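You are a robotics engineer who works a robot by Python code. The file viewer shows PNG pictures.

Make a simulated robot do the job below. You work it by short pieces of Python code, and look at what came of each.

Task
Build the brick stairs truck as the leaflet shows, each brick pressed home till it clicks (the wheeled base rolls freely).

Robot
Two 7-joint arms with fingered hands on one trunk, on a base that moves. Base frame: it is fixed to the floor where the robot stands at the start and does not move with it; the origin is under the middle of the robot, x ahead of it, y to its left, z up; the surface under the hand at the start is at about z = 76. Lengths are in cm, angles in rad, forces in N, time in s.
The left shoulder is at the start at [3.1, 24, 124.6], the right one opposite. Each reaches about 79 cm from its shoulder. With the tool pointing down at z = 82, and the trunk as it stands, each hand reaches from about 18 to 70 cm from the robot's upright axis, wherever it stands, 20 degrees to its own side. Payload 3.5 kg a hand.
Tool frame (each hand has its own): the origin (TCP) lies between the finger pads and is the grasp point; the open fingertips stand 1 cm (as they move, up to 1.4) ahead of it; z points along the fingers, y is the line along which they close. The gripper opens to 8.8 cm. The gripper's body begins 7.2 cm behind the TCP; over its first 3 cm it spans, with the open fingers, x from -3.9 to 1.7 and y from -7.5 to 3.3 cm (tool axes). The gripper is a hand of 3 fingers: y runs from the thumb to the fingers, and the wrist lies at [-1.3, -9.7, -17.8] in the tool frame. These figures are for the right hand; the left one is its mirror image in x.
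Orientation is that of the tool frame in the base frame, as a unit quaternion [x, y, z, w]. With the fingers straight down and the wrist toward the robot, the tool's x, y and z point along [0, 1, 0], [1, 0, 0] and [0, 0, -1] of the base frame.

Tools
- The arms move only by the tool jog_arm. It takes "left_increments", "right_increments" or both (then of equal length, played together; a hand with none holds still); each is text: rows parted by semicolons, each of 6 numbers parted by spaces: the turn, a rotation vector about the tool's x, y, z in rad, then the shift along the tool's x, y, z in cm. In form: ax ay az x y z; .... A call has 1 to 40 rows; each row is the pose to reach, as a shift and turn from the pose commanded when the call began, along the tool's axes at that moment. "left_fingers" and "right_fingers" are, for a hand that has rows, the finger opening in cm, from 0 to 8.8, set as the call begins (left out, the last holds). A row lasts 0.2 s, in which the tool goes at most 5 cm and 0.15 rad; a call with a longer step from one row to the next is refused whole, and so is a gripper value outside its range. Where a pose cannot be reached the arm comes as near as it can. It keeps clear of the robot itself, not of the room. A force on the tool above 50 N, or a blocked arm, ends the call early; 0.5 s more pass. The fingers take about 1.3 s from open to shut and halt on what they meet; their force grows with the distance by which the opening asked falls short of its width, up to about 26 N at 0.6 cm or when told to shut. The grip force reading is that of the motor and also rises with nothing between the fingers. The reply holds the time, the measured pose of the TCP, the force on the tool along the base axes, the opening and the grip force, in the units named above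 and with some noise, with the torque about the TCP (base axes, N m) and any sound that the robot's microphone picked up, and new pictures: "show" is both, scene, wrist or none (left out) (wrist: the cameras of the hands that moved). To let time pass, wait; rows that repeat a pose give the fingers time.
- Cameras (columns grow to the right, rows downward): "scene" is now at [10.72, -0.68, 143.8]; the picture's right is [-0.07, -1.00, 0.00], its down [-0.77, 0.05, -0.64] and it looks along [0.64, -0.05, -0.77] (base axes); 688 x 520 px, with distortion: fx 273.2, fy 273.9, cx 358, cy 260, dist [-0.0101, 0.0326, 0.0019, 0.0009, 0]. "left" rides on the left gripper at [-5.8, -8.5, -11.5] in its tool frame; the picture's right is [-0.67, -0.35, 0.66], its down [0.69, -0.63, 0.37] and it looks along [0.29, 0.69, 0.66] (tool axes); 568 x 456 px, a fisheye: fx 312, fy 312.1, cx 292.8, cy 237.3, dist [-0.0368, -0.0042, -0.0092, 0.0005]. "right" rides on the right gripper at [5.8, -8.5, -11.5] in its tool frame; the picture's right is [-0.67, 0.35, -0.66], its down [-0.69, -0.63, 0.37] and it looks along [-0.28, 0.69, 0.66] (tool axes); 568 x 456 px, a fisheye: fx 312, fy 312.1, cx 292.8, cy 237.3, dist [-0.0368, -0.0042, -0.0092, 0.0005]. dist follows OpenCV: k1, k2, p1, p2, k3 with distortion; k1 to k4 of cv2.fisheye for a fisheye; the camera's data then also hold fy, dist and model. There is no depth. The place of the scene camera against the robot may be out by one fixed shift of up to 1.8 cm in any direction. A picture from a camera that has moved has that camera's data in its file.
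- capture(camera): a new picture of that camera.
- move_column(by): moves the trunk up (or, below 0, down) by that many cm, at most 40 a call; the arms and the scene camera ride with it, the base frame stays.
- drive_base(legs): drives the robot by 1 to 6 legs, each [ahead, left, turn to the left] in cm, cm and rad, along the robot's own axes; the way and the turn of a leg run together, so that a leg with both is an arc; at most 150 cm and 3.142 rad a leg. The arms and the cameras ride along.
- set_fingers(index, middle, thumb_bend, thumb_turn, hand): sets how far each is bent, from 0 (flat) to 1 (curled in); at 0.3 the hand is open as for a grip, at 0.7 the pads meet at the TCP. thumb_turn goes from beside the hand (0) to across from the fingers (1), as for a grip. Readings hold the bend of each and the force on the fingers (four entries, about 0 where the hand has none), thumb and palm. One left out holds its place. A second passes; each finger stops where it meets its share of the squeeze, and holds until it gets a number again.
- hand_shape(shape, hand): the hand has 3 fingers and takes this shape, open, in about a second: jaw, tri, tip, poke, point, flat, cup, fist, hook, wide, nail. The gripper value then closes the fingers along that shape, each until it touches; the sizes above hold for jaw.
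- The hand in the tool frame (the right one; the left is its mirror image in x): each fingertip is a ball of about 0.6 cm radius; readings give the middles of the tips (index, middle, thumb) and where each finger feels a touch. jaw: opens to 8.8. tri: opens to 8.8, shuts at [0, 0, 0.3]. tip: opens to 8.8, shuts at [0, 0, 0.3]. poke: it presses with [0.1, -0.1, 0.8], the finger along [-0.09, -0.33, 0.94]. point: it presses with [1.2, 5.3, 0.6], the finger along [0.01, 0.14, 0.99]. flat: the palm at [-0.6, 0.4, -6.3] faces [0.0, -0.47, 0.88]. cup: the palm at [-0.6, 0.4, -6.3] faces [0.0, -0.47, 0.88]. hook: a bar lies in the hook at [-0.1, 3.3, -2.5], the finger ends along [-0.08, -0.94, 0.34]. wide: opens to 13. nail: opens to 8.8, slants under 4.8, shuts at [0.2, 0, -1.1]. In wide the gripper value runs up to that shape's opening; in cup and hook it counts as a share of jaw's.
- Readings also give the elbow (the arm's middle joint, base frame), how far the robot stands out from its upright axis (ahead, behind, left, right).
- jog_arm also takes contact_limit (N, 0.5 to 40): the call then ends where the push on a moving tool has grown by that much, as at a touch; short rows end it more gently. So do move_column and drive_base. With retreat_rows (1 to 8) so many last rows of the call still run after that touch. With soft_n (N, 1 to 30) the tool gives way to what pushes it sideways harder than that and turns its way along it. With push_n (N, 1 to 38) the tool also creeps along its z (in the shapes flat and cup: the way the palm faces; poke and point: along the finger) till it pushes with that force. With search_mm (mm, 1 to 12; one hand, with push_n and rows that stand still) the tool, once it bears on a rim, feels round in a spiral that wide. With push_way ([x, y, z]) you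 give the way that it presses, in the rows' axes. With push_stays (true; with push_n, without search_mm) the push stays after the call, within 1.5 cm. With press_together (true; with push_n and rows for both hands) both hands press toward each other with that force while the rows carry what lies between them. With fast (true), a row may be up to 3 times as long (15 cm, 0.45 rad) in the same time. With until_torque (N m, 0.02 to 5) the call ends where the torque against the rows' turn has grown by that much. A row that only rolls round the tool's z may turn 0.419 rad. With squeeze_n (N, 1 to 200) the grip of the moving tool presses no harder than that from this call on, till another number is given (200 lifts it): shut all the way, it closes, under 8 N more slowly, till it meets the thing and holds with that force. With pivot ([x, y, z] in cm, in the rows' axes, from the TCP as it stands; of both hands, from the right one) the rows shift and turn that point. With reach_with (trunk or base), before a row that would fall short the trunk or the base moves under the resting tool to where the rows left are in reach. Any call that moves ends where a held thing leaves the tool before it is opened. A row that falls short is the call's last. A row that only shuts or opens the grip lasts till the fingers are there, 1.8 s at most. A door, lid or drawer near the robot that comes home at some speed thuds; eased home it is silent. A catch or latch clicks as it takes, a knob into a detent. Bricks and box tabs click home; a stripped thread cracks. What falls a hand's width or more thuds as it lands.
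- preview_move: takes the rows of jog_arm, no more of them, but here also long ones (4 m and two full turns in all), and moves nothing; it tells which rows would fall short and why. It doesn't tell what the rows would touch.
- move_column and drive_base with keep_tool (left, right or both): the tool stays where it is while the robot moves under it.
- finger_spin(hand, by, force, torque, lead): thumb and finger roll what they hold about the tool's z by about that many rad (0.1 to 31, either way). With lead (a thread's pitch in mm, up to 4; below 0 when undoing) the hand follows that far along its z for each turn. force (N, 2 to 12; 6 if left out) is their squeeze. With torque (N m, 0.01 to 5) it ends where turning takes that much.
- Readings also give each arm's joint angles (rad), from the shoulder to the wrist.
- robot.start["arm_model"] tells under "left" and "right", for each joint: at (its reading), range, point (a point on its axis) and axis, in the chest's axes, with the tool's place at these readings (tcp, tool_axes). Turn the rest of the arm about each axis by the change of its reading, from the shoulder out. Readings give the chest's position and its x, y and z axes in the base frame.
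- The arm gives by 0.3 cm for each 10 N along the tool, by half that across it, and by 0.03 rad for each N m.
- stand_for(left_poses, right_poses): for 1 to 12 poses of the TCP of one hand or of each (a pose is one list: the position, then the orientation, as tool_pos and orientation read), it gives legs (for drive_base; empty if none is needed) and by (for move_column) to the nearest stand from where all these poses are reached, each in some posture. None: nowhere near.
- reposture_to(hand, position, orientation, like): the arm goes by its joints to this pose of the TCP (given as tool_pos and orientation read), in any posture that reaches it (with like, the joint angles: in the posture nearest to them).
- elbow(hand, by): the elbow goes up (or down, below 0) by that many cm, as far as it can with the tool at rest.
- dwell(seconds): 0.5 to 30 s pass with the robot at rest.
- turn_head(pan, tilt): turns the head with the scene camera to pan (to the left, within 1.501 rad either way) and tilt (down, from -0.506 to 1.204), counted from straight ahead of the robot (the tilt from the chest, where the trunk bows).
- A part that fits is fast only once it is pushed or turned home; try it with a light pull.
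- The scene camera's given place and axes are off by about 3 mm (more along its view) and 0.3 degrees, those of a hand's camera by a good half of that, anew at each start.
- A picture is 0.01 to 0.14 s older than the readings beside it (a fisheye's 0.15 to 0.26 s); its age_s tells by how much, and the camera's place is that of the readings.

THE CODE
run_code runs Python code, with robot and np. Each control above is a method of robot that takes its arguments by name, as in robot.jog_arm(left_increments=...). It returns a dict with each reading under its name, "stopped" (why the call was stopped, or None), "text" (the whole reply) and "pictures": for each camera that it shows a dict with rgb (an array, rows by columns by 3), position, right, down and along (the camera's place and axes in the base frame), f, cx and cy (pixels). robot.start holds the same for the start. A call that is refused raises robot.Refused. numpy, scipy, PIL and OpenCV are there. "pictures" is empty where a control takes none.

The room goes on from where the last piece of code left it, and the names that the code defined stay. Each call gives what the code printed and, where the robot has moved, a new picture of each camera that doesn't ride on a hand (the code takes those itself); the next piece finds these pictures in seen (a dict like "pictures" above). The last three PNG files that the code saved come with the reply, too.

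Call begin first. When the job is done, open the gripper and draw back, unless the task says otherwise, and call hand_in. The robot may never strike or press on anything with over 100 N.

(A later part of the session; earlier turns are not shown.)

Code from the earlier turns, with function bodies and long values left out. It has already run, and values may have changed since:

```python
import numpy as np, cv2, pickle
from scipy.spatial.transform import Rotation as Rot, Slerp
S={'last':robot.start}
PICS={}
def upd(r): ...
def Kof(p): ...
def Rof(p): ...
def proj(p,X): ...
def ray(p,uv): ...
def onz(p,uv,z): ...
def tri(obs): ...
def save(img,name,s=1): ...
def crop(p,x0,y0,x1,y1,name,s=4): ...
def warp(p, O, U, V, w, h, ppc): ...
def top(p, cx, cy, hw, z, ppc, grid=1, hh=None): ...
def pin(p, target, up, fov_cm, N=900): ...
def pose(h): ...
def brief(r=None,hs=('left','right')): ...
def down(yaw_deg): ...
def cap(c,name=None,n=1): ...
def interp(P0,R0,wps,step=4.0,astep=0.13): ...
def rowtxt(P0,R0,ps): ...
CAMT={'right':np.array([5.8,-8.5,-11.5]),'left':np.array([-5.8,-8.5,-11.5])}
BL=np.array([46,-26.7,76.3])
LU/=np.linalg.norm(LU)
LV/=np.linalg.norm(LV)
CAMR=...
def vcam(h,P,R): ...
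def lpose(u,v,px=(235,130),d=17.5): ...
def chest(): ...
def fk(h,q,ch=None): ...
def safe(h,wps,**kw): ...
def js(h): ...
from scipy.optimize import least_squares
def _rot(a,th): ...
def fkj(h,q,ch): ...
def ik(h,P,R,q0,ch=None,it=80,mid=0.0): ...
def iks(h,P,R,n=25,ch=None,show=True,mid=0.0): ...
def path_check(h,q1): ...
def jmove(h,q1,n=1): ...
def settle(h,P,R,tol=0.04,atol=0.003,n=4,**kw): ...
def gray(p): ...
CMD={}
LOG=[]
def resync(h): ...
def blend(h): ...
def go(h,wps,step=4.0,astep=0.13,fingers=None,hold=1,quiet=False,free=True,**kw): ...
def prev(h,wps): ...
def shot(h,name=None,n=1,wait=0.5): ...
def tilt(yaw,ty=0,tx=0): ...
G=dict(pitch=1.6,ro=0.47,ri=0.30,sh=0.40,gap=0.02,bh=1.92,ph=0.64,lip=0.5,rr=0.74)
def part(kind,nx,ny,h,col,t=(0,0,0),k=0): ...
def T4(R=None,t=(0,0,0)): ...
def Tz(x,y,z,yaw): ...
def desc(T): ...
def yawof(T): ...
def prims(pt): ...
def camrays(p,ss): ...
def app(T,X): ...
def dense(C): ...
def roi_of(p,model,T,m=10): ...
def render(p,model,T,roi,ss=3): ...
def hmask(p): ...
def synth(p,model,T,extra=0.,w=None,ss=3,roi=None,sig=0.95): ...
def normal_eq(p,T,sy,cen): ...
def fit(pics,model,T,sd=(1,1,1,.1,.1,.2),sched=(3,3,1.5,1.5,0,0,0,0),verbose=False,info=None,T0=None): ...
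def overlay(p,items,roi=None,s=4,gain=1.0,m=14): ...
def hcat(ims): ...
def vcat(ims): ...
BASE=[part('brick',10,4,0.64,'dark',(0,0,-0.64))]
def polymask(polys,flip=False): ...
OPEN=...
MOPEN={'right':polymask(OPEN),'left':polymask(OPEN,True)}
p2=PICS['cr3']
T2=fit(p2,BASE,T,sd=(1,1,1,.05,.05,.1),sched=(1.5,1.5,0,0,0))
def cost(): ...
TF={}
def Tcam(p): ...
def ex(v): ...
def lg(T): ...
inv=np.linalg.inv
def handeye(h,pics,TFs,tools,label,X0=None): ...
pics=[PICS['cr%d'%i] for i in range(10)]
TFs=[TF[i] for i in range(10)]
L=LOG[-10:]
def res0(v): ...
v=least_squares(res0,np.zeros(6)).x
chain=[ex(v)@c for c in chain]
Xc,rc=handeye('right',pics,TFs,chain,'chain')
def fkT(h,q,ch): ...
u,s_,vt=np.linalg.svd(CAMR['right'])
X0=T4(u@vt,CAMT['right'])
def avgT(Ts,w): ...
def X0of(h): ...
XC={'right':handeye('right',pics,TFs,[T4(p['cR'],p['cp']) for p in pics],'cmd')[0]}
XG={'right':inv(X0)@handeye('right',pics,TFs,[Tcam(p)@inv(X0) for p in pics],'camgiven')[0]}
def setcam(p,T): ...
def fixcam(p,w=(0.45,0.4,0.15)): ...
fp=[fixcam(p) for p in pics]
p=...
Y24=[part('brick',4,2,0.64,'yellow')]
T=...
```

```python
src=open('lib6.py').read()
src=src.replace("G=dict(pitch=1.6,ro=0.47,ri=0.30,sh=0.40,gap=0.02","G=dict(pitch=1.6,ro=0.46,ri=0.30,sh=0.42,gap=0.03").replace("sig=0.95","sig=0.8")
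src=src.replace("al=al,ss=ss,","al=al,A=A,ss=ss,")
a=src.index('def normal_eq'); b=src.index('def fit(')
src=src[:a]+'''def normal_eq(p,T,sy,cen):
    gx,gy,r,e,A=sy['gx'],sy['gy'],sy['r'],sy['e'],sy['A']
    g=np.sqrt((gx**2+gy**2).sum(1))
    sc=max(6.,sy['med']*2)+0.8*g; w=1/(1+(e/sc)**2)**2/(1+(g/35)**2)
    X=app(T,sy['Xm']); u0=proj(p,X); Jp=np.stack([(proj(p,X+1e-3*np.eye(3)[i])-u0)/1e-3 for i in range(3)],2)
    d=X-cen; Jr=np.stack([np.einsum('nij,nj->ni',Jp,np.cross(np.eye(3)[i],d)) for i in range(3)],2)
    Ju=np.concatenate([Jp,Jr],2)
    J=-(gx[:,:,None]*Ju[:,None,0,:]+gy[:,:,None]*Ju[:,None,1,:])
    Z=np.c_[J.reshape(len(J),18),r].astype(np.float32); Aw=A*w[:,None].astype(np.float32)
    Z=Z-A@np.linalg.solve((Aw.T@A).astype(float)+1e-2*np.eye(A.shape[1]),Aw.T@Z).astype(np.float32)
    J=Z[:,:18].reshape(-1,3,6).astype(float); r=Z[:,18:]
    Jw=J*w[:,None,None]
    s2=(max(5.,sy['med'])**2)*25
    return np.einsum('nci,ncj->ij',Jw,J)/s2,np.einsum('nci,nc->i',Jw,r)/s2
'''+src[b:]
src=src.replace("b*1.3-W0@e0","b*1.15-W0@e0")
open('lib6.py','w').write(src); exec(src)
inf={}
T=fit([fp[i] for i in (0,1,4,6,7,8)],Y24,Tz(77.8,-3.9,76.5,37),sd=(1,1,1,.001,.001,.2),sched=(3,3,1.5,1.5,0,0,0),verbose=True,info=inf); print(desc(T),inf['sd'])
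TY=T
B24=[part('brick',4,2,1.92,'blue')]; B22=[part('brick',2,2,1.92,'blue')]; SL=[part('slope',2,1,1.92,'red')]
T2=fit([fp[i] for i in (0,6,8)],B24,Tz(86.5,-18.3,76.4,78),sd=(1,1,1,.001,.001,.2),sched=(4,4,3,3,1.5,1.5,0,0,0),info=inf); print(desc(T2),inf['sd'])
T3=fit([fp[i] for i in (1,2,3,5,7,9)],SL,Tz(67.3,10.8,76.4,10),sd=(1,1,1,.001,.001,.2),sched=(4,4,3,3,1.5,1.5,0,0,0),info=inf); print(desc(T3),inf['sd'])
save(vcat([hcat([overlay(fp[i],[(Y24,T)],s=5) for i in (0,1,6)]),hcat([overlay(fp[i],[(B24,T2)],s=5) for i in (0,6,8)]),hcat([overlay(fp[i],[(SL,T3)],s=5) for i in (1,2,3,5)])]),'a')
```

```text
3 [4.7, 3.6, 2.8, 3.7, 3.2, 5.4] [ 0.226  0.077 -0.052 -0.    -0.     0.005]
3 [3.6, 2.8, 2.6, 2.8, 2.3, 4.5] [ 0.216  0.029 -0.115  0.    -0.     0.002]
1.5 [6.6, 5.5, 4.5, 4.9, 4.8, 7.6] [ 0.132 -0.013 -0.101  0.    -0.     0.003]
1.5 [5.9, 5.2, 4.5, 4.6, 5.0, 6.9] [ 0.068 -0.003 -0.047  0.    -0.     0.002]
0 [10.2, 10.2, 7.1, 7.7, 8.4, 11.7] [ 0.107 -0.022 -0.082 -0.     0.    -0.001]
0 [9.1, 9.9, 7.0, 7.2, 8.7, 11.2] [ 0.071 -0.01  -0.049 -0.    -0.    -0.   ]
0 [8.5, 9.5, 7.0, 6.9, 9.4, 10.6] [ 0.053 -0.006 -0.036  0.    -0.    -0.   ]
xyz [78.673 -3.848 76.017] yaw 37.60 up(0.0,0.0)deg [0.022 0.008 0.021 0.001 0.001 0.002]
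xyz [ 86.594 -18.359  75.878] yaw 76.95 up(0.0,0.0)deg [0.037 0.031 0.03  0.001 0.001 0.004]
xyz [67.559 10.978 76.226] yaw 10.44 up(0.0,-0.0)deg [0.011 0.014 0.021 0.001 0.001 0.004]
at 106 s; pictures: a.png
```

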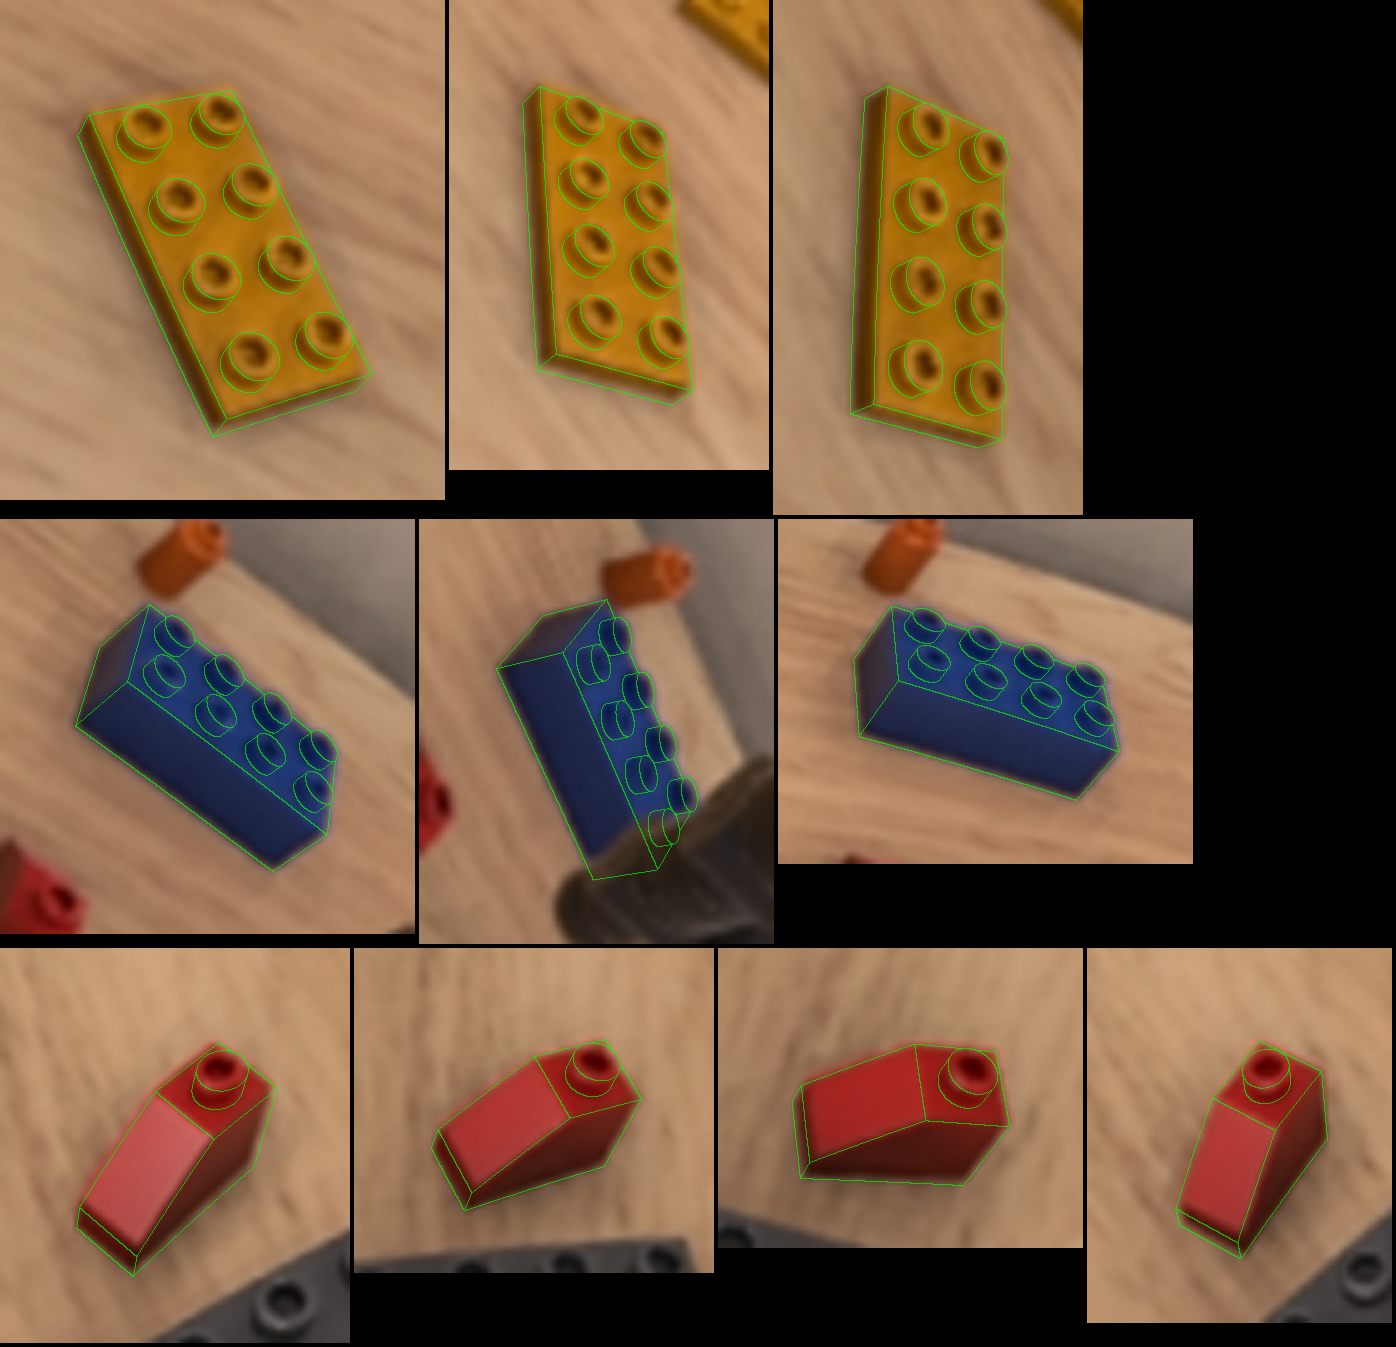

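```python
src=open('lib6.py').read()
src=src.replace("lip=0.5","lip=0.64")
src=src.replace("""    for ex in sched:
        Hs=""","""    pdx=None; pex=None
    for ex in sched:
        Hs=""")
src=src.replace("""        s=min(1,(0.15+0.1*ex)""","""        wv=np.array([1,1,1,3,3,3.]); raw=dx.copy()
        if pdx is not None and pex==ex:
            df=(raw-pdx)*wv; gam=np.clip((df@(raw*wv))/max(df@df,1e-12),-3.0,0.5)
            dx=raw-gam*(pst+raw-pdx)
        s=min(1,(0.2+0.1*ex)""")
src=src.replace("""; dx*=s
""","""; dx*=s; pdx=raw; pst=dx.copy(); pex=ex
""")
open('lib6.py','w').write(src); exec(src)
T=fit([fp[i] for i in (0,1,4,6,7,8)],Y24,Tz(77.8,-3.9,76.5,37),sd=(1,1,1,.001,.001,.2),sched=(3,3,3,1.5,1.5,1.5,0,0,0,0),verbose=True,info=inf); print(desc(T),inf['sd']); TY=T
print(prev('right',[([78.8,-3.85,84],down(37.6)),([78.8,-3.85,76.9],down(37.6))]))
safe('right',([62,-6,100],down(0)))
r=upd(robot.move_column(by=-10)); print(r['text'])
resync('left'); resync('right')
```

```text
3 [4.7, 3.6, 2.8, 3.7, 3.2, 5.4] [ 0.226  0.077 -0.052 -0.    -0.     0.005]
3 [3.6, 2.8, 2.6, 2.8, 2.3, 4.5] [ 0.108  0.015 -0.058  0.    -0.     0.001]
3 [3.4, 2.5, 2.8, 2.5, 2.4, 4.2] [ 0.38   0.036 -0.249  0.    -0.    -0.   ]
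1.5 [5.3, 4.9, 4.9, 4.6, 5.5, 6.6] [ 0.003 -0.024  0.    -0.     0.     0.005]
1.5 [5.0, 4.7, 4.5, 4.1, 5.3, 6.0] [-0.    -0.01   0.004  0.     0.     0.001]
1.5 [4.8, 4.5, 4.4, 4.2, 5.6, 5.9] [ 0.003  0.001 -0.003  0.    -0.    -0.   ]
0 [9.3, 9.6, 7.5, 7.1, 8.9, 11.3] [ 0.09  -0.025 -0.072 -0.     0.    -0.001]
0 [8.4, 9.3, 7.1, 6.8, 9.5, 10.5] [ 0.157 -0.031 -0.12   0.    -0.    -0.001]
0 [7.6, 8.7, 6.7, 6.8, 11.2, 9.3] [-0.044  0.009  0.035  0.     0.     0.   ]
0 [7.7, 8.7, 6.8, 6.6, 10.7, 9.5] [ 0.005 -0.001 -0.003 -0.    -0.    -0.   ]
xyz [78.728 -3.855 75.982] yaw 37.59 up(-0.0,0.0)deg [0.02  0.007 0.019 0.001 0.001 0.002]
right hand would fall short: row 1, 2 (row 1: the arm is stretched; short by 3.4 cm and 0.157 rad; the last pose is in reach with the trunk moved by -20.0 cm; with reach_with the robot looks for a place from which the rows are in reach)
right fingertips at the last pose, as now bent (base frame): [[82.5, -0.4, 76.7], [83.3, -1.5, 76.6], [74.9, -6.9, 76.8]]
right at [62.24 -5.99 99.97] err [ 0.24  0.01 -0.03] ang 0.004 F [0.2, -0.5, -0.3] w 8.35 g 0.0 stop: None
time: 109.1
left_tool_pos: [61.86, 36.06, 94.0]
left_orientation: [0.749, 0.663, 0.0, -0.001]
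left_ft_force: [0.3, 0.6, 0.3]
left_moment: [-0.01, -0.02, -0.01]
left_width: 8.77
left_gripper_force: 0.0
left_shape: jaw
left_bend: [0.3, 0.3, 0.3, 0.97]
left_finger forces: [0.0, 0.0, 0.1, 0.0, 0.1, 0.0]
left_fingertips: [[-0.47, 4.94, 0.29], [0.94, 5.01, 0.36], [-0.03, -4.97, 0.12]]
left_joint angles: [0.686, 1.326, -0.518, 2.236, 1.358, -1.573, 1.478]
left_elbow: [36.56, 62.79, 109.22]
right_tool_pos: [61.99, -5.97, 90.04]
right_orientation: [0.707, 0.707, 0.003, 0.0]
right_ft_force: [1.0, -0.3, -1.2]
right_moment: [0.03, 0.04, 0.01]
right_width: 8.35
right_gripper_force: 0.1
right_shape: jaw
right_bend: [0.3, 0.3, 0.33, 0.97]
right_finger forces: [0.0, 0.0, 0.1, 0.0, 0.0, 0.0]
right_fingertips: [[0.5, 5.03, 0.16], [-0.9, 4.96, 0.3], [-0.01, -5.03, 0.16]]
right_joint angles: [0.937, 0.822, -0.771, 1.998, 1.18, -1.77, 1.539]
right_elbow: [35.3, -29.91, 101.97]
trunk travel left (down, up): [-22.4, 23.0]
robot x, y, heading: [12.19, 14.31, -0.119]
stands out: [58.4, 26.3, 58.3, 47.9]
chest position: [13.57, 13.85, 114.75]
chest axes: [[0.9824, -0.1202, -0.1432], [0.1214, 0.9926, -0.0005], [0.1422, -0.0169, 0.9897]]
head pan, tilt: [-0.068, 0.829]
at 109 s; pictures: scene
```

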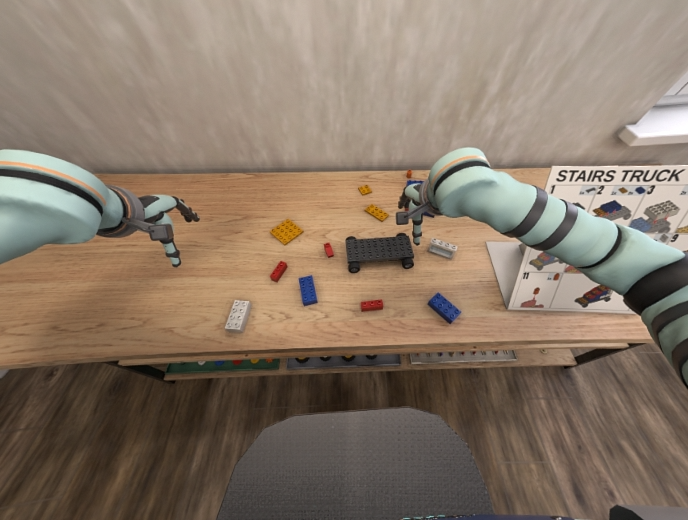

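```python
lib7 = r'''
ZT=76.0
_u,_v=np.meshgrid(np.linspace(-1,43.5,30),np.linspace(-1,30.5,22))
LEAF=BL+_u.reshape(-1,1)*LU+_v.reshape(-1,1)*LV
def segd(a,b,X):
    t=np.clip((X-a)@(b-a)/((b-a)@(b-a)),0,1); return np.linalg.norm(X-a-t[:,None]*(b-a),axis=1).min()
WN=np.array([0.989,-0.151,0]); WP=np.array([96.3,-15,0])   # wall
def clear(h,q,ch=None):
    t,Rt,pts,J=fkj(h,q,ch or chest()); sg=1 if h=='right' else -1
    tl=lambda v: t+Rt@(np.array(v)*[sg,1,1])
    segs=[(pts[1],pts[3],6.5),(pts[3],pts[4],6.5),(pts[4],pts[5],5.5),(pts[5],tl([-1,-2,-9]),5.0),(tl([0,3.5,-6]),tl([0,4.5,0]),2.0),(tl([0,-3.5,-6]),tl([0,-4.5,0]),1.5),(tl([5.8,-8.5,-11.5]),tl([0,-5,-12]),3.0)]
    dl=min(segd(a,b,LEAF)-r for a,b,r in segs)
    dt=min(min(a[2],b[2])-r-ZT for a,b,r in segs[:3])
    dw=min(min(-(a-WP)@WN,-(b-WP)@WN)-r for a,b,r in segs)
    return np.array([dl,dt,dw])
def plan(h,wps,verbose=True):
    if isinstance(wps,tuple): wps=[wps]
    q=np.array(S['last'][h+'_joint angles']); mn=clear(h,q); mm=9
    for P,R in interp(*CMD[h],wps,4,0.2):
        q,e,pts,m=ik(h,P,R,q,it=20); mn=np.minimum(mn,clear(h,q)); mm=min(mm,m.min())
    if verbose: print('  plan clear(leaf,table,wall)',mn.round(1),'end q',q.round(2),'e %.2f marg %.2f'%(e,mm))
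    return mn
def safe(h,wps,minc=3.0,**kw):
    if isinstance(wps,tuple): wps=[wps]
    P0,R0=CMD[h]; wps2=[]; R=R0
    for P,R1 in wps:
        R=R if R1 is None else R1; wps2.append((np.asarray(P,float),R))
    t=prev(h,wps2)
    if not t.startswith('every row is in reach'):
        raise RuntimeError('PREVIEW: '+t)
    mn=plan(h,wps2,False)
    if mn[:2].min()<minc or mn[2]<0.5: raise RuntimeError('clearance %s'%mn)
    r=go(h,wps2,**kw)
    e=np.linalg.norm(pose(h)[0]-np.asarray(wps2[-1][0]))
    c=clear(h,r[h+'_joint angles'])
    if c[:2].min()<8: print('  clearance now',c.round(1))
    if r['stopped'] or e>1.0: raise RuntimeError('move ended off by %.1f: %s'%(e,r['stopped']))
    return r
def look(h,name=None,n=1,mask=None,wait=0.5):
    p=fixcam(shot(h,None,n,wait))
    if mask is not None: p['mask']=mask
    if name: PICS[name]=p
    return p
FLAT=(1,1,.01,.001,.001,.2)
'''
open('lib7.py','w').write(lib7); exec(lib7)
print(clear('right',S['last']['right_joint angles']))
W=[([78.7,-3.85,82],down(37.6))]
plan('right',W)
safe('right',W); js('right')
p=look('right','y24a',1,MOPEN['right'])
T=fit(p,Y24,TY,sd=(1,1,1,.001,.001,.2),sched=(1.5,1.5,1.5,0,0,0,0)); print(desc(T))
T=fit(p,Y24,Tz(*TY[:2,3],ZT,yawof(TY)),sd=FLAT,sched=(1.5,1.5,1.5,0,0,0,0)); print(desc(T))
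save(p,'a',2); save(overlay(p,[(Y24,T)],s=5),'b')
```

```text
[10.824 19.396 29.081]
  plan clear(leaf,table,wall) [ 5.5 18.3 14. ] end q [ 1.24  0.37 -0.75  0.66  1.53 -1.05 -0.21] e 0.00 marg 0.62
right at [78.84 -3.9  81.96] err [ 0.14 -0.05 -0.04] ang 0.010 F [-0.4, -0.4, 0.3] w 8.35 g 0.0 stop: None
  clearance now [ 7.2 18.4 14.1]
right q [1.234, 0.375, -0.74, 0.677, 1.504, -1.059, -0.183] elbow [43.61, -16.33, 103.67]
xyz [78.611 -3.876 76.126] yaw 37.54 up(-0.0,0.0)deg
xyz [78.681 -3.873 76.009] yaw 37.54 up(-0.0,-0.0)deg
at 111 s; pictures: scene, a.png, b.png
```

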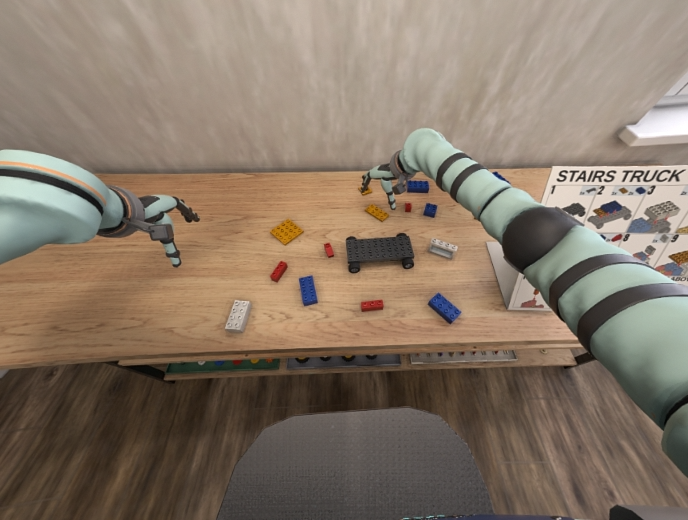

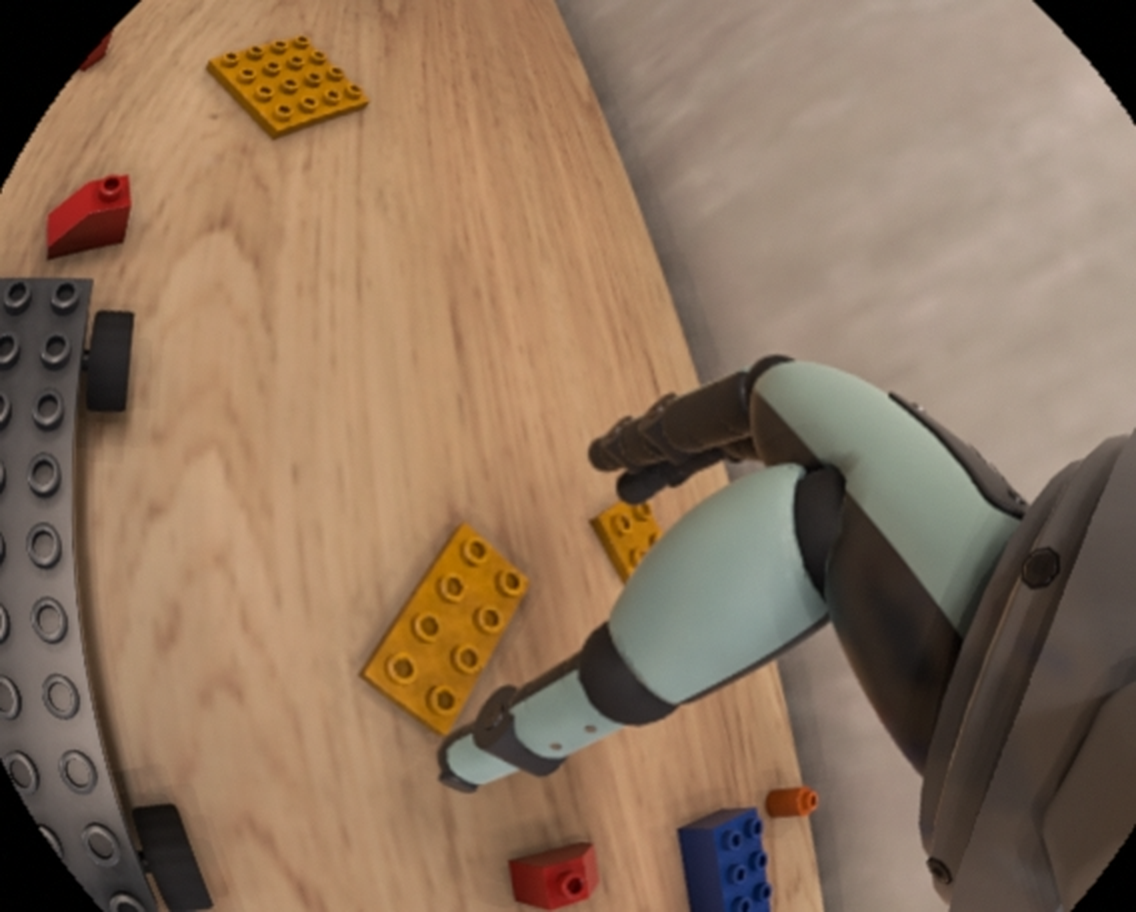

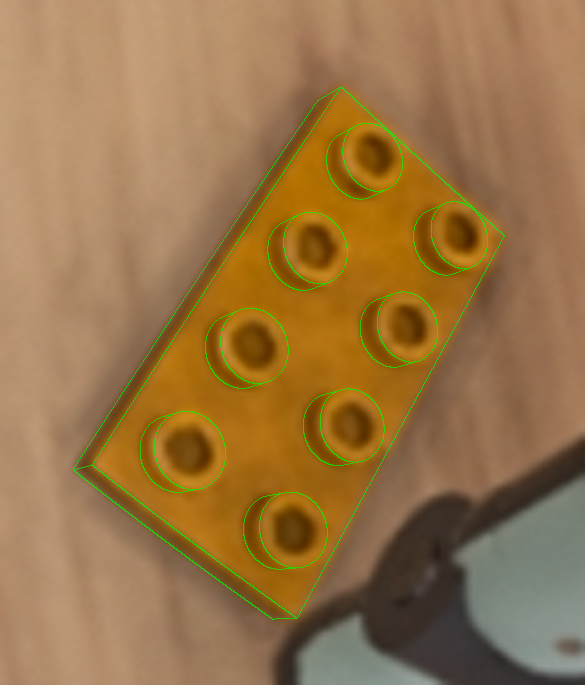

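```python
def grip(h,w,n=2,quiet=True,**kw):
    r=upd(robot.jog_arm(**{h+'_increments':';'.join(['0 0 0 0 0 0']*n),h+'_fingers':w},**kw))
    if not quiet: hand(h)
    return r
def hand(h):
    r=S['last']; print(h,r[h+'_shape'],'w',r[h+'_width'],'g',r[h+'_gripper_force'],'tips',r[h+'_fingertips'],'bend',r[h+'_bend'],'ff',r[h+'_finger forces'],'F',r[h+'_ft_force'])
ims=[]
for sh in ['jaw','tip','nail']:
    if sh!='jaw': upd(robot.hand_shape(shape=sh,hand='right'))
    for w in ([7.4,6.4,4.2,3.2,1.6] if sh=='jaw' else [6.4,4.2,3.2,1.6]):
        grip('right',w,3); print(w,end=' '); hand('right')
        if w in (3.2,1.6):
            p=shot('right'); PICS['h_%s_%g'%(sh,w)]=p; ims.append(cv2.resize(p['rgb'][190:380,200:400],None,fx=2.5,fy=2.5,interpolation=cv2.INTER_CUBIC))
save(vcat([hcat(ims[0::2]),hcat(ims[1::2])]),'a')
upd(robot.hand_shape(shape='jaw',hand='right')); hand('right')
```

```text
7.4 right jaw w 7.42 g 0.0 tips [[0.53, 4.33, 0.2], [-0.91, 4.29, 0.26], [-0.01, -4.42, 0.2]] bend [0.36, 0.36, 0.37, 0.98] ff [0.0, 0.0, 0.0, 0.0, 0.0, 0.0] F [-0.2, -0.2, -0.9]
6.4 right jaw w 6.55 g 0.0 tips [[0.46, 3.82, 0.42], [-0.89, 3.69, 0.33], [-0.03, -3.81, 0.27]] bend [0.41, 0.42, 0.4, 0.99] ff [0.0, 0.0, 0.0, 0.0, 0.1, 0.0] F [-0.1, 0.9, 0.1]
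4.2 right jaw w 4.27 g 0.0 tips [[0.48, 2.66, 0.42], [-1.02, 2.72, 0.34], [0.01, -2.77, 0.35]] bend [0.51, 0.51, 0.52, 1.0] ff [0.0, 0.0, 0.0, 0.0, 0.0, 0.0] F [-0.2, 0.1, 0.0]
3.2 right jaw w 3.1 g 0.0 tips [[0.53, 2.21, 0.37], [-0.97, 2.24, 0.37], [0.04, -2.24, 0.22]] bend [0.55, 0.55, 0.56, 1.0] ff [0.0, 0.1, 0.0, 0.0, 0.0, 0.0] F [0.3, -0.1, -0.7]
1.6 right jaw w 1.6 g 0.0 tips [[0.44, 1.4, 0.32], [-0.96, 1.49, 0.3], [-0.02, -1.47, 0.18]] bend [0.63, 0.63, 0.63, 1.0] ff [0.0, 0.1, 0.0, 0.0, 0.0, 0.1] F [-0.6, 0.8, 0.0]
6.4 right tip w 6.47 g 0.0 tips [[0.04, 3.73, 0.41], [-0.8, -0.31, -3.95], [-0.02, -3.8, 0.31]] bend [0.41, 0.93, 0.41, 0.99] ff [0.1, 0.1, 0.1, 0.0, 0.0, 0.0] F [0.7, 0.6, -0.3]
4.2 right tip w 4.15 g 0.1 tips [[-0.01, 2.77, 0.41], [-0.8, -0.31, -3.95], [-0.03, -2.84, 0.31]] bend [0.5, 0.93, 0.51, 1.0] ff [0.0, 0.0, 0.1, 0.0, 0.0, 0.0] F [0.1, 0.5, 0.6]
3.2 right tip w 3.29 g 0.1 tips [[-0.08, 2.19, 0.32], [-0.8, -0.31, -3.95], [0.01, -2.31, 0.19]] bend [0.55, 0.93, 0.55, 1.0] ff [0.1, 0.0, 0.1, 0.0, 0.1, 0.0] F [-0.4, 0.6, -0.3]
1.6 right tip w 1.63 g 0.1 tips [[-0.01, 1.4, 0.35], [-0.69, -0.26, -4.08], [0.06, -1.53, 0.22]] bend [0.62, 0.93, 0.62, 1.0] ff [0.1, 0.1, 0.1, 0.0, 0.1, 0.0] F [-0.6, 0.5, -0.8]
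6.4 right nail w 6.31 g 0.2 tips [[0.05, 3.83, -0.12], [-0.69, -0.3, -3.92], [0.01, -3.82, -0.18]] bend [0.43, 0.93, 0.38, 1.0] ff [0.0, 0.0, 0.1, 0.1, 0.1, 0.0] F [-0.3, -0.7, -0.4]
4.2 right nail w 4.18 g 0.1 tips [[0.12, 2.7, -1.1], [-0.69, -0.3, -3.92], [-0.01, -2.67, -1.28]] bend [0.59, 0.93, 0.38, 1.0] ff [0.1, 0.0, 0.0, 0.0, 0.0, 0.0] F [0.7, 0.4, 0.1]
3.2 right nail w 3.2 g 0.0 tips [[0.09, 2.2, -1.04], [-0.69, -0.3, -3.92], [0.16, -2.32, -1.16]] bend [0.65, 0.93, 0.45, 1.0] ff [0.0, 0.1, 0.1, 0.0, 0.1, 0.0] F [-0.1, 0.7, 0.0]
1.6 right nail w 1.65 g 0.0 tips [[0.16, 1.37, -1.1], [-0.69, -0.3, -3.92], [0.09, -1.5, -1.11]] bend [0.72, 0.93, 0.5, 1.0] ff [0.0, 0.0, 0.1, 0.0, 0.0, 0.1] F [0.2, 0.3, 0.5]
right jaw w 8.02 g 0.2 tips [[0.45, 4.78, 0.32], [-0.92, 4.56, 0.39], [0.07, -4.88, 0.18]] bend [0.31, 0.34, 0.34, 0.97] ff [0.0, 0.1, 0.0, 0.0, 0.0, 0.1] F [0.2, -0.4, 0.1]
at 136 s; pictures: scene, a.png
```

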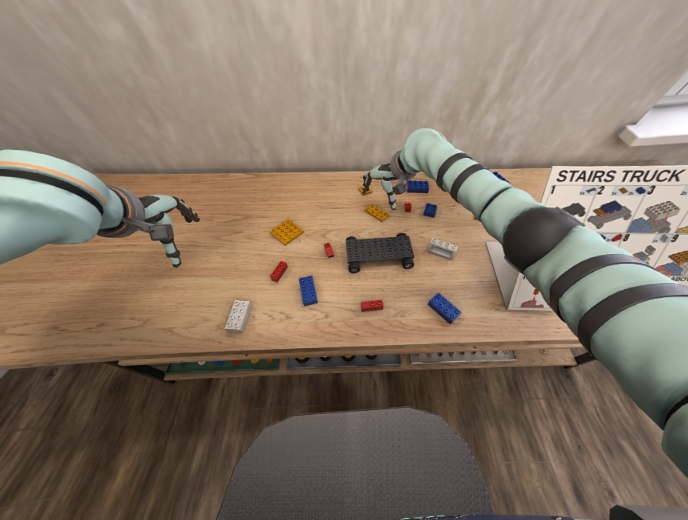

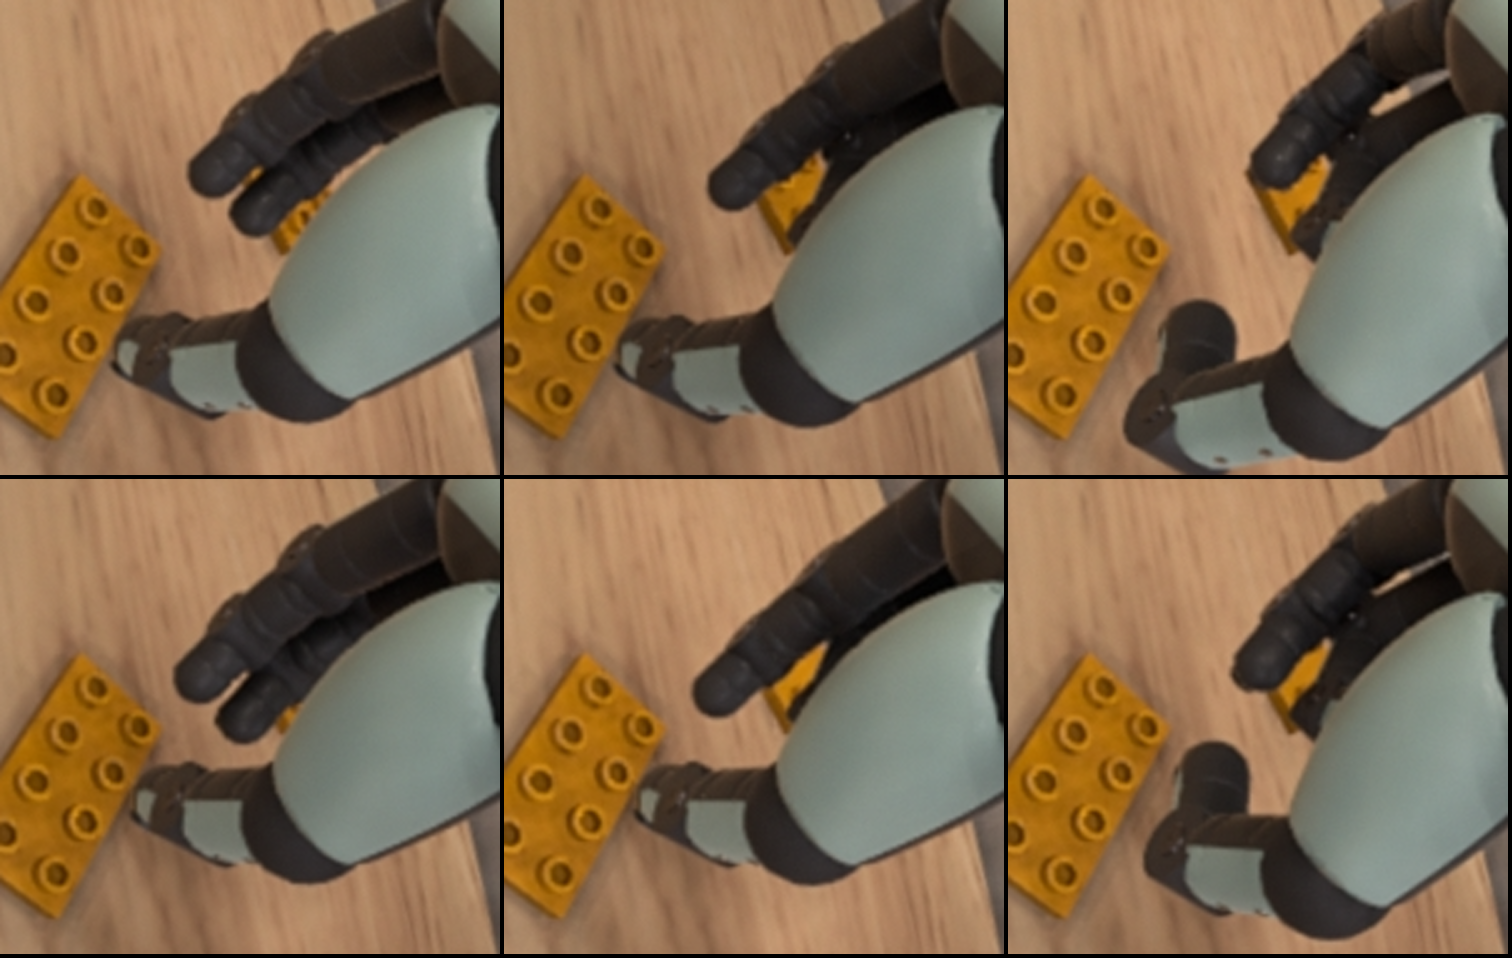

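```python
TY=T; R=down(yawof(TY)); c=TY[:3,3]
go('right',([c[0],c[1],78.0],R),step=2,fingers=7.6,hold=2); hand('right')
p=look('right',None,1)
T=fit(p,Y24,TY,sd=FLAT,sched=(1.5,1.5,0,0,0)); print(desc(T))
r=go('right',([T[0,3],T[1,3],76.5],R),step=0.15,contact_limit=2); print(r['text'])
p=look('right',None,1); hand('right'); print(pose('right')[0],S['last']['right_mean force'])
save(overlay(p,[(Y24,T)],roi=(170,170,380,400),s=4),'b')
```

```text
right at [78.61 -3.82 77.91] err [-0.07  0.05 -0.09] ang 0.006 F [0.2, 0.0, -0.5] w 7.73 g 0.1 stop: None
right jaw w 7.73 g 0.1 tips [[0.5, 4.01, 0.55], [-0.96, 4.44, 0.33], [-0.05, -4.43, 0.31]] bend [0.36, 0.36, 0.36, 0.98] ff [0.0, 0.1, 0.1, 0.0, 0.1, 0.0] F [0.2, 0.0, -0.5]
xyz [78.655 -3.798 76.009] yaw 37.24 up(-0.0,-0.0)deg
right at [78.63 -3.83 77.04] err [-0.02 -0.03  0.54] ang 0.006 F [0.8, 0.4, 1.1] w 7.34 g 0.1 stop: stopped in row 8 (right hand): the force on the tool changed by as much as was asked; the commanded pose now lies on the row's line, as far along as the tool got
time: 140.5
left_tool_pos: [62.08, 36.17, 93.93]
left_orientation: [0.749, 0.662, -0.003, -0.001]
left_ft_force: [0.0, 0.0, 1.1]
left_moment: [0.01, 0.0, 0.0]
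left_width: 8.77
left_gripper_force: 0.1
left_shape: jaw
left_bend: [0.3, 0.3, 0.3, 0.97]
left_finger forces: [0.0, 0.0, 0.0, 0.0, 0.1, 0.1]
left_fingertips: [[-0.47, 4.94, 0.29], [0.94, 5.01, 0.36], [-0.03, -4.97, 0.12]]
left_joint angles: [0.686, 1.325, -0.518, 2.232, 1.36, -1.573, 1.475]
left_elbow: [36.76, 62.52, 109.45]
right_tool_pos: [78.63, -3.83, 77.04]
right_orientation: [0.44, 0.898, -0.001, -0.002]
right_ft_force: [0.8, 0.4, 1.1]
right_moment: [0.04, -0.05, 0.02]
right_width: 7.34
right_gripper_force: 0.1
right_shape: jaw
right_bend: [0.35, 0.36, 0.36, 0.98]
right_finger forces: [0.0, 1.3, 0.0, 0.0, 0.0, 0.0]
right_fingertips: [[0.51, 4.66, 0.2], [-0.96, 4.44, 0.33], [-0.05, -4.43, 0.31]]
right_touch: [-, [-0.82, 4.51, 1.04], -]
right_joint angles: [1.243, 0.26, -0.686, 0.408, 1.538, -0.939, -0.452]
right_elbow: [44.09, -13.24, 103.35]
right joints allow a turn about the tool's z of: [0.0, 0.0]
trunk travel left (down, up): [-22.4, 23.0]
robot x, y, heading: [12.18, 14.31, -0.119]
stands out: [73.8, 26.3, 58.3, 30.8]
chest position: [13.66, 13.99, 114.77]
chest axes: [[0.9823, -0.1203, -0.1437], [0.1214, 0.9926, -0.001], [0.1428, -0.0165, 0.9896]]
head pan, tilt: [-0.068, 0.829]
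stopped in row 8 (right hand): the force on the tool changed by as much as was asked; the commanded pose now lies on the row's line, as far along as the tool got
right jaw w 7.58 g 0.0 tips [[0.48, 4.37, 0.43], [-0.96, 4.44, 0.33], [-0.05, -4.43, 0.31]] bend [0.35, 0.35, 0.36, 0.98] ff [0.0, 1.2, 0.0, 0.1, 0.1, 0.1] F [-0.7, -0.1, 1.1]
[78.61 -3.95 76.97] [0.19, 0.05, 1.56]
at 141 s; pictures: scene, b.png
```

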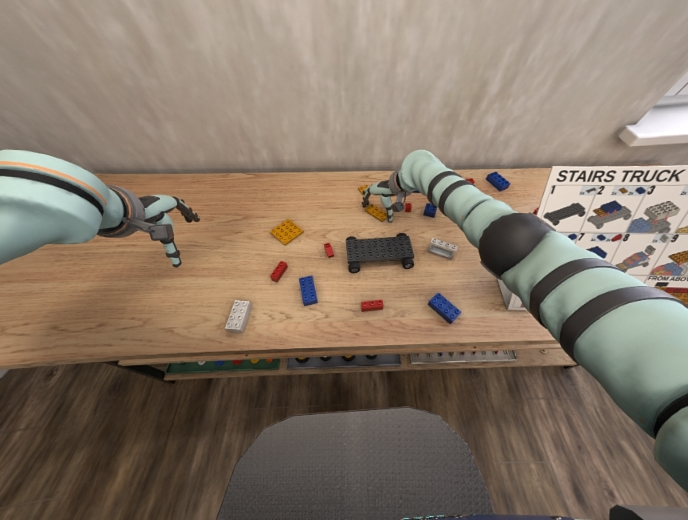

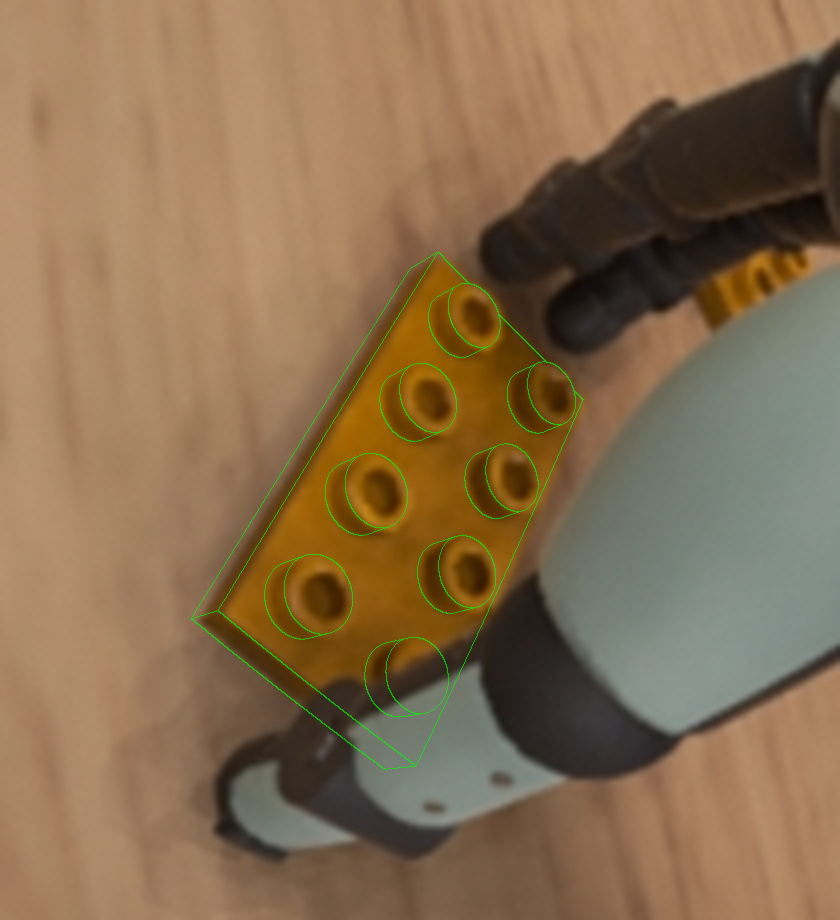

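```python
r=grip('right',0,3,squeeze_n=10,push_n=3); hand('right'); print(r['stopped'],r.get('right_touch'),pose('right')[0])
resync('right')
P,_=CMD['right']
r=go('right',(P+[0,0,3],R),step=0.6,hold=2); hand('right'); print(r.get('right_touch'))
p=look('right','y24h',1)
Tg=T.copy(); Tg[2,3]+=3
Th=fit(p,Y24,Tg,sd=(.5,.5,.5,.1,.1,.1),sched=(3,3,1.5,1.5,1.5,0,0,0,0)); print(desc(Th))
save(overlay(p,[(Y24,Th)],roi=(170,170,380,400),s=4),'b')
```

```text
right jaw w 5.8 g 9.6 tips [[0.52, 3.51, 0.31], [-0.92, 3.55, 0.36], [0.07, -3.47, 0.38]] bend [0.43, 0.43, 0.44, 0.99] ff [6.0, 3.6, 0.0, 0.1, 9.8, 0.0] F [-0.1, -0.1, 4.6]
None [[0.49, 3.21, 0.4], [-0.91, 3.22, 0.38], [0.0, -3.17, 0.36]] [78.58 -3.95 77.  ]
right at [78.45 -3.86 79.84] err [-0.13  0.09 -0.16] ang 0.003 F [0.3, -0.1, 0.5] w 3.95 g 9.7 stop: None
right jaw w 3.95 g 9.7 tips [[0.53, 2.51, 0.24], [-0.92, 2.93, 0.33], [-0.02, -2.54, 0.18]] bend [0.53, 0.49, 0.53, 1.0] ff [3.3, 3.5, 0.0, 0.0, 10.5, 0.1] F [0.3, -0.1, 0.5]
[[0.81, 2.61, 1.02], [-0.56, 2.81, 0.89], [-0.08, -2.66, 0.93]]
xyz [79.491 -3.775 77.495] yaw 35.33 up(12.5,-4.5)deg
at 145 s; pictures: scene, b.png
```

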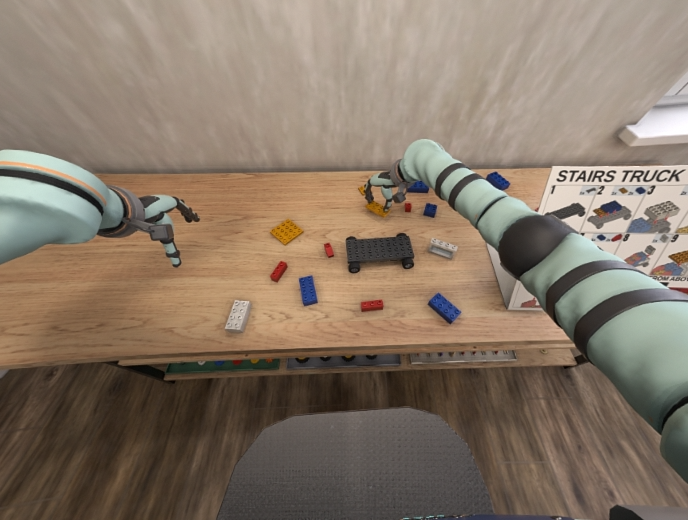

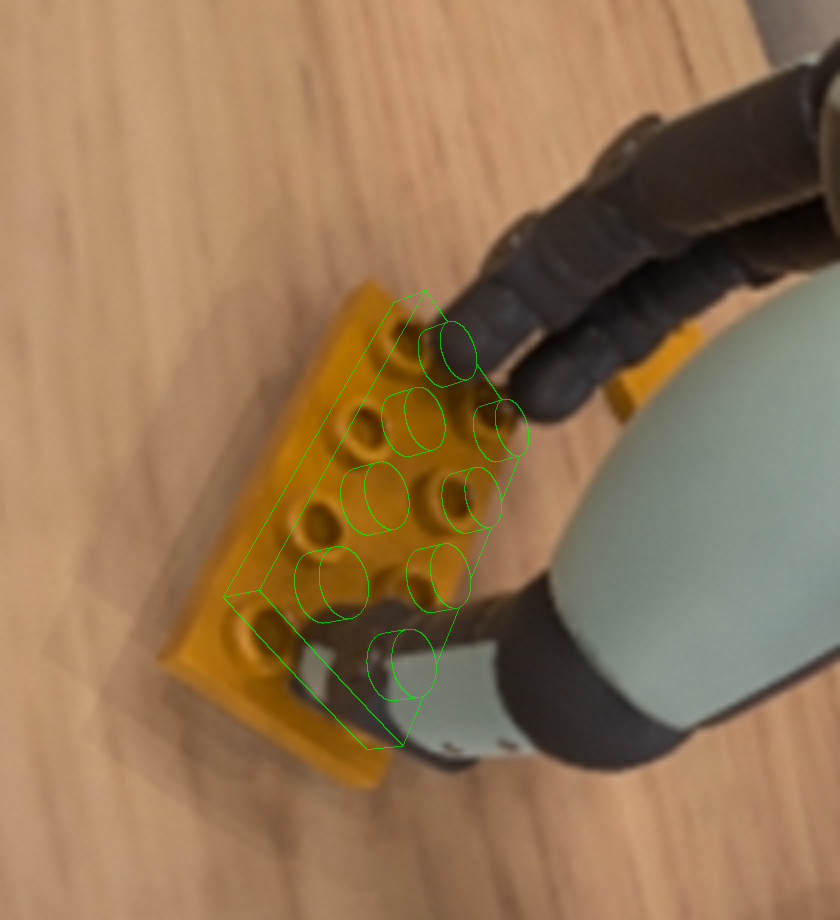

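```python
P,_=CMD['right']
r=go('right',(P+[0,0,-2.6],R),step=0.2,contact_limit=1.5); hand('right'); print(r.get('right_touch'))
grip('right',5.2,3); hand('right')
P,_=CMD['right']
go('right',(P+[0,0,3],R),step=1,hold=2); grip('right',8.8)
p=look('right','y24b',1)
T=fit(p,Y24,T,sd=FLAT,sched=(4,4,4,3,3,1.5,1.5,1.5,0,0,0)); print(desc(T))
save(overlay(p,[(Y24,T)],roi=(150,170,380,400),s=4),'b')
```

```text
right at [78.64 -3.83 78.08] err [0.12 0.08 0.76] ang 0.005 F [0.1, -0.1, 0.5] w 3.92 g 9.9 stop: stopped in row 12 (right hand): the force on the tool changed by as much as was asked; the commanded pose now lies on the row's line, as far along as the tool got
right jaw w 3.92 g 9.9 tips [[0.53, 2.51, 0.24], [-0.92, 2.93, 0.33], [-0.02, -2.54, 0.18]] bend [0.53, 0.49, 0.53, 1.0] ff [3.5, 3.6, 0.0, 0.0, 14.5, 0.0] F [0.1, -0.1, 0.5]
[[0.81, 2.66, 1.02], [-0.6, 2.86, 0.89], [-0.12, -2.71, 0.92]]
right jaw w 5.06 g 0.0 tips [[0.48, 3.19, 0.25], [-0.86, 3.22, 0.31], [0.04, -3.29, 0.18]] bend [0.47, 0.47, 0.48, 1.0] ff [0.0, 0.0, 0.0, 0.0, 0.0, 0.0] F [-0.1, -0.6, 0.7]
right at [78.55 -3.83 80.86] err [-0.09  0.   -0.22] ang 0.006 F [0.2, -0.4, -0.1] w 5.06 g 0.1 stop: None
xyz [78.48  -3.859 76.017] yaw 41.09 up(-0.1,-0.0)deg
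at 153 s; pictures: scene, b.png
```

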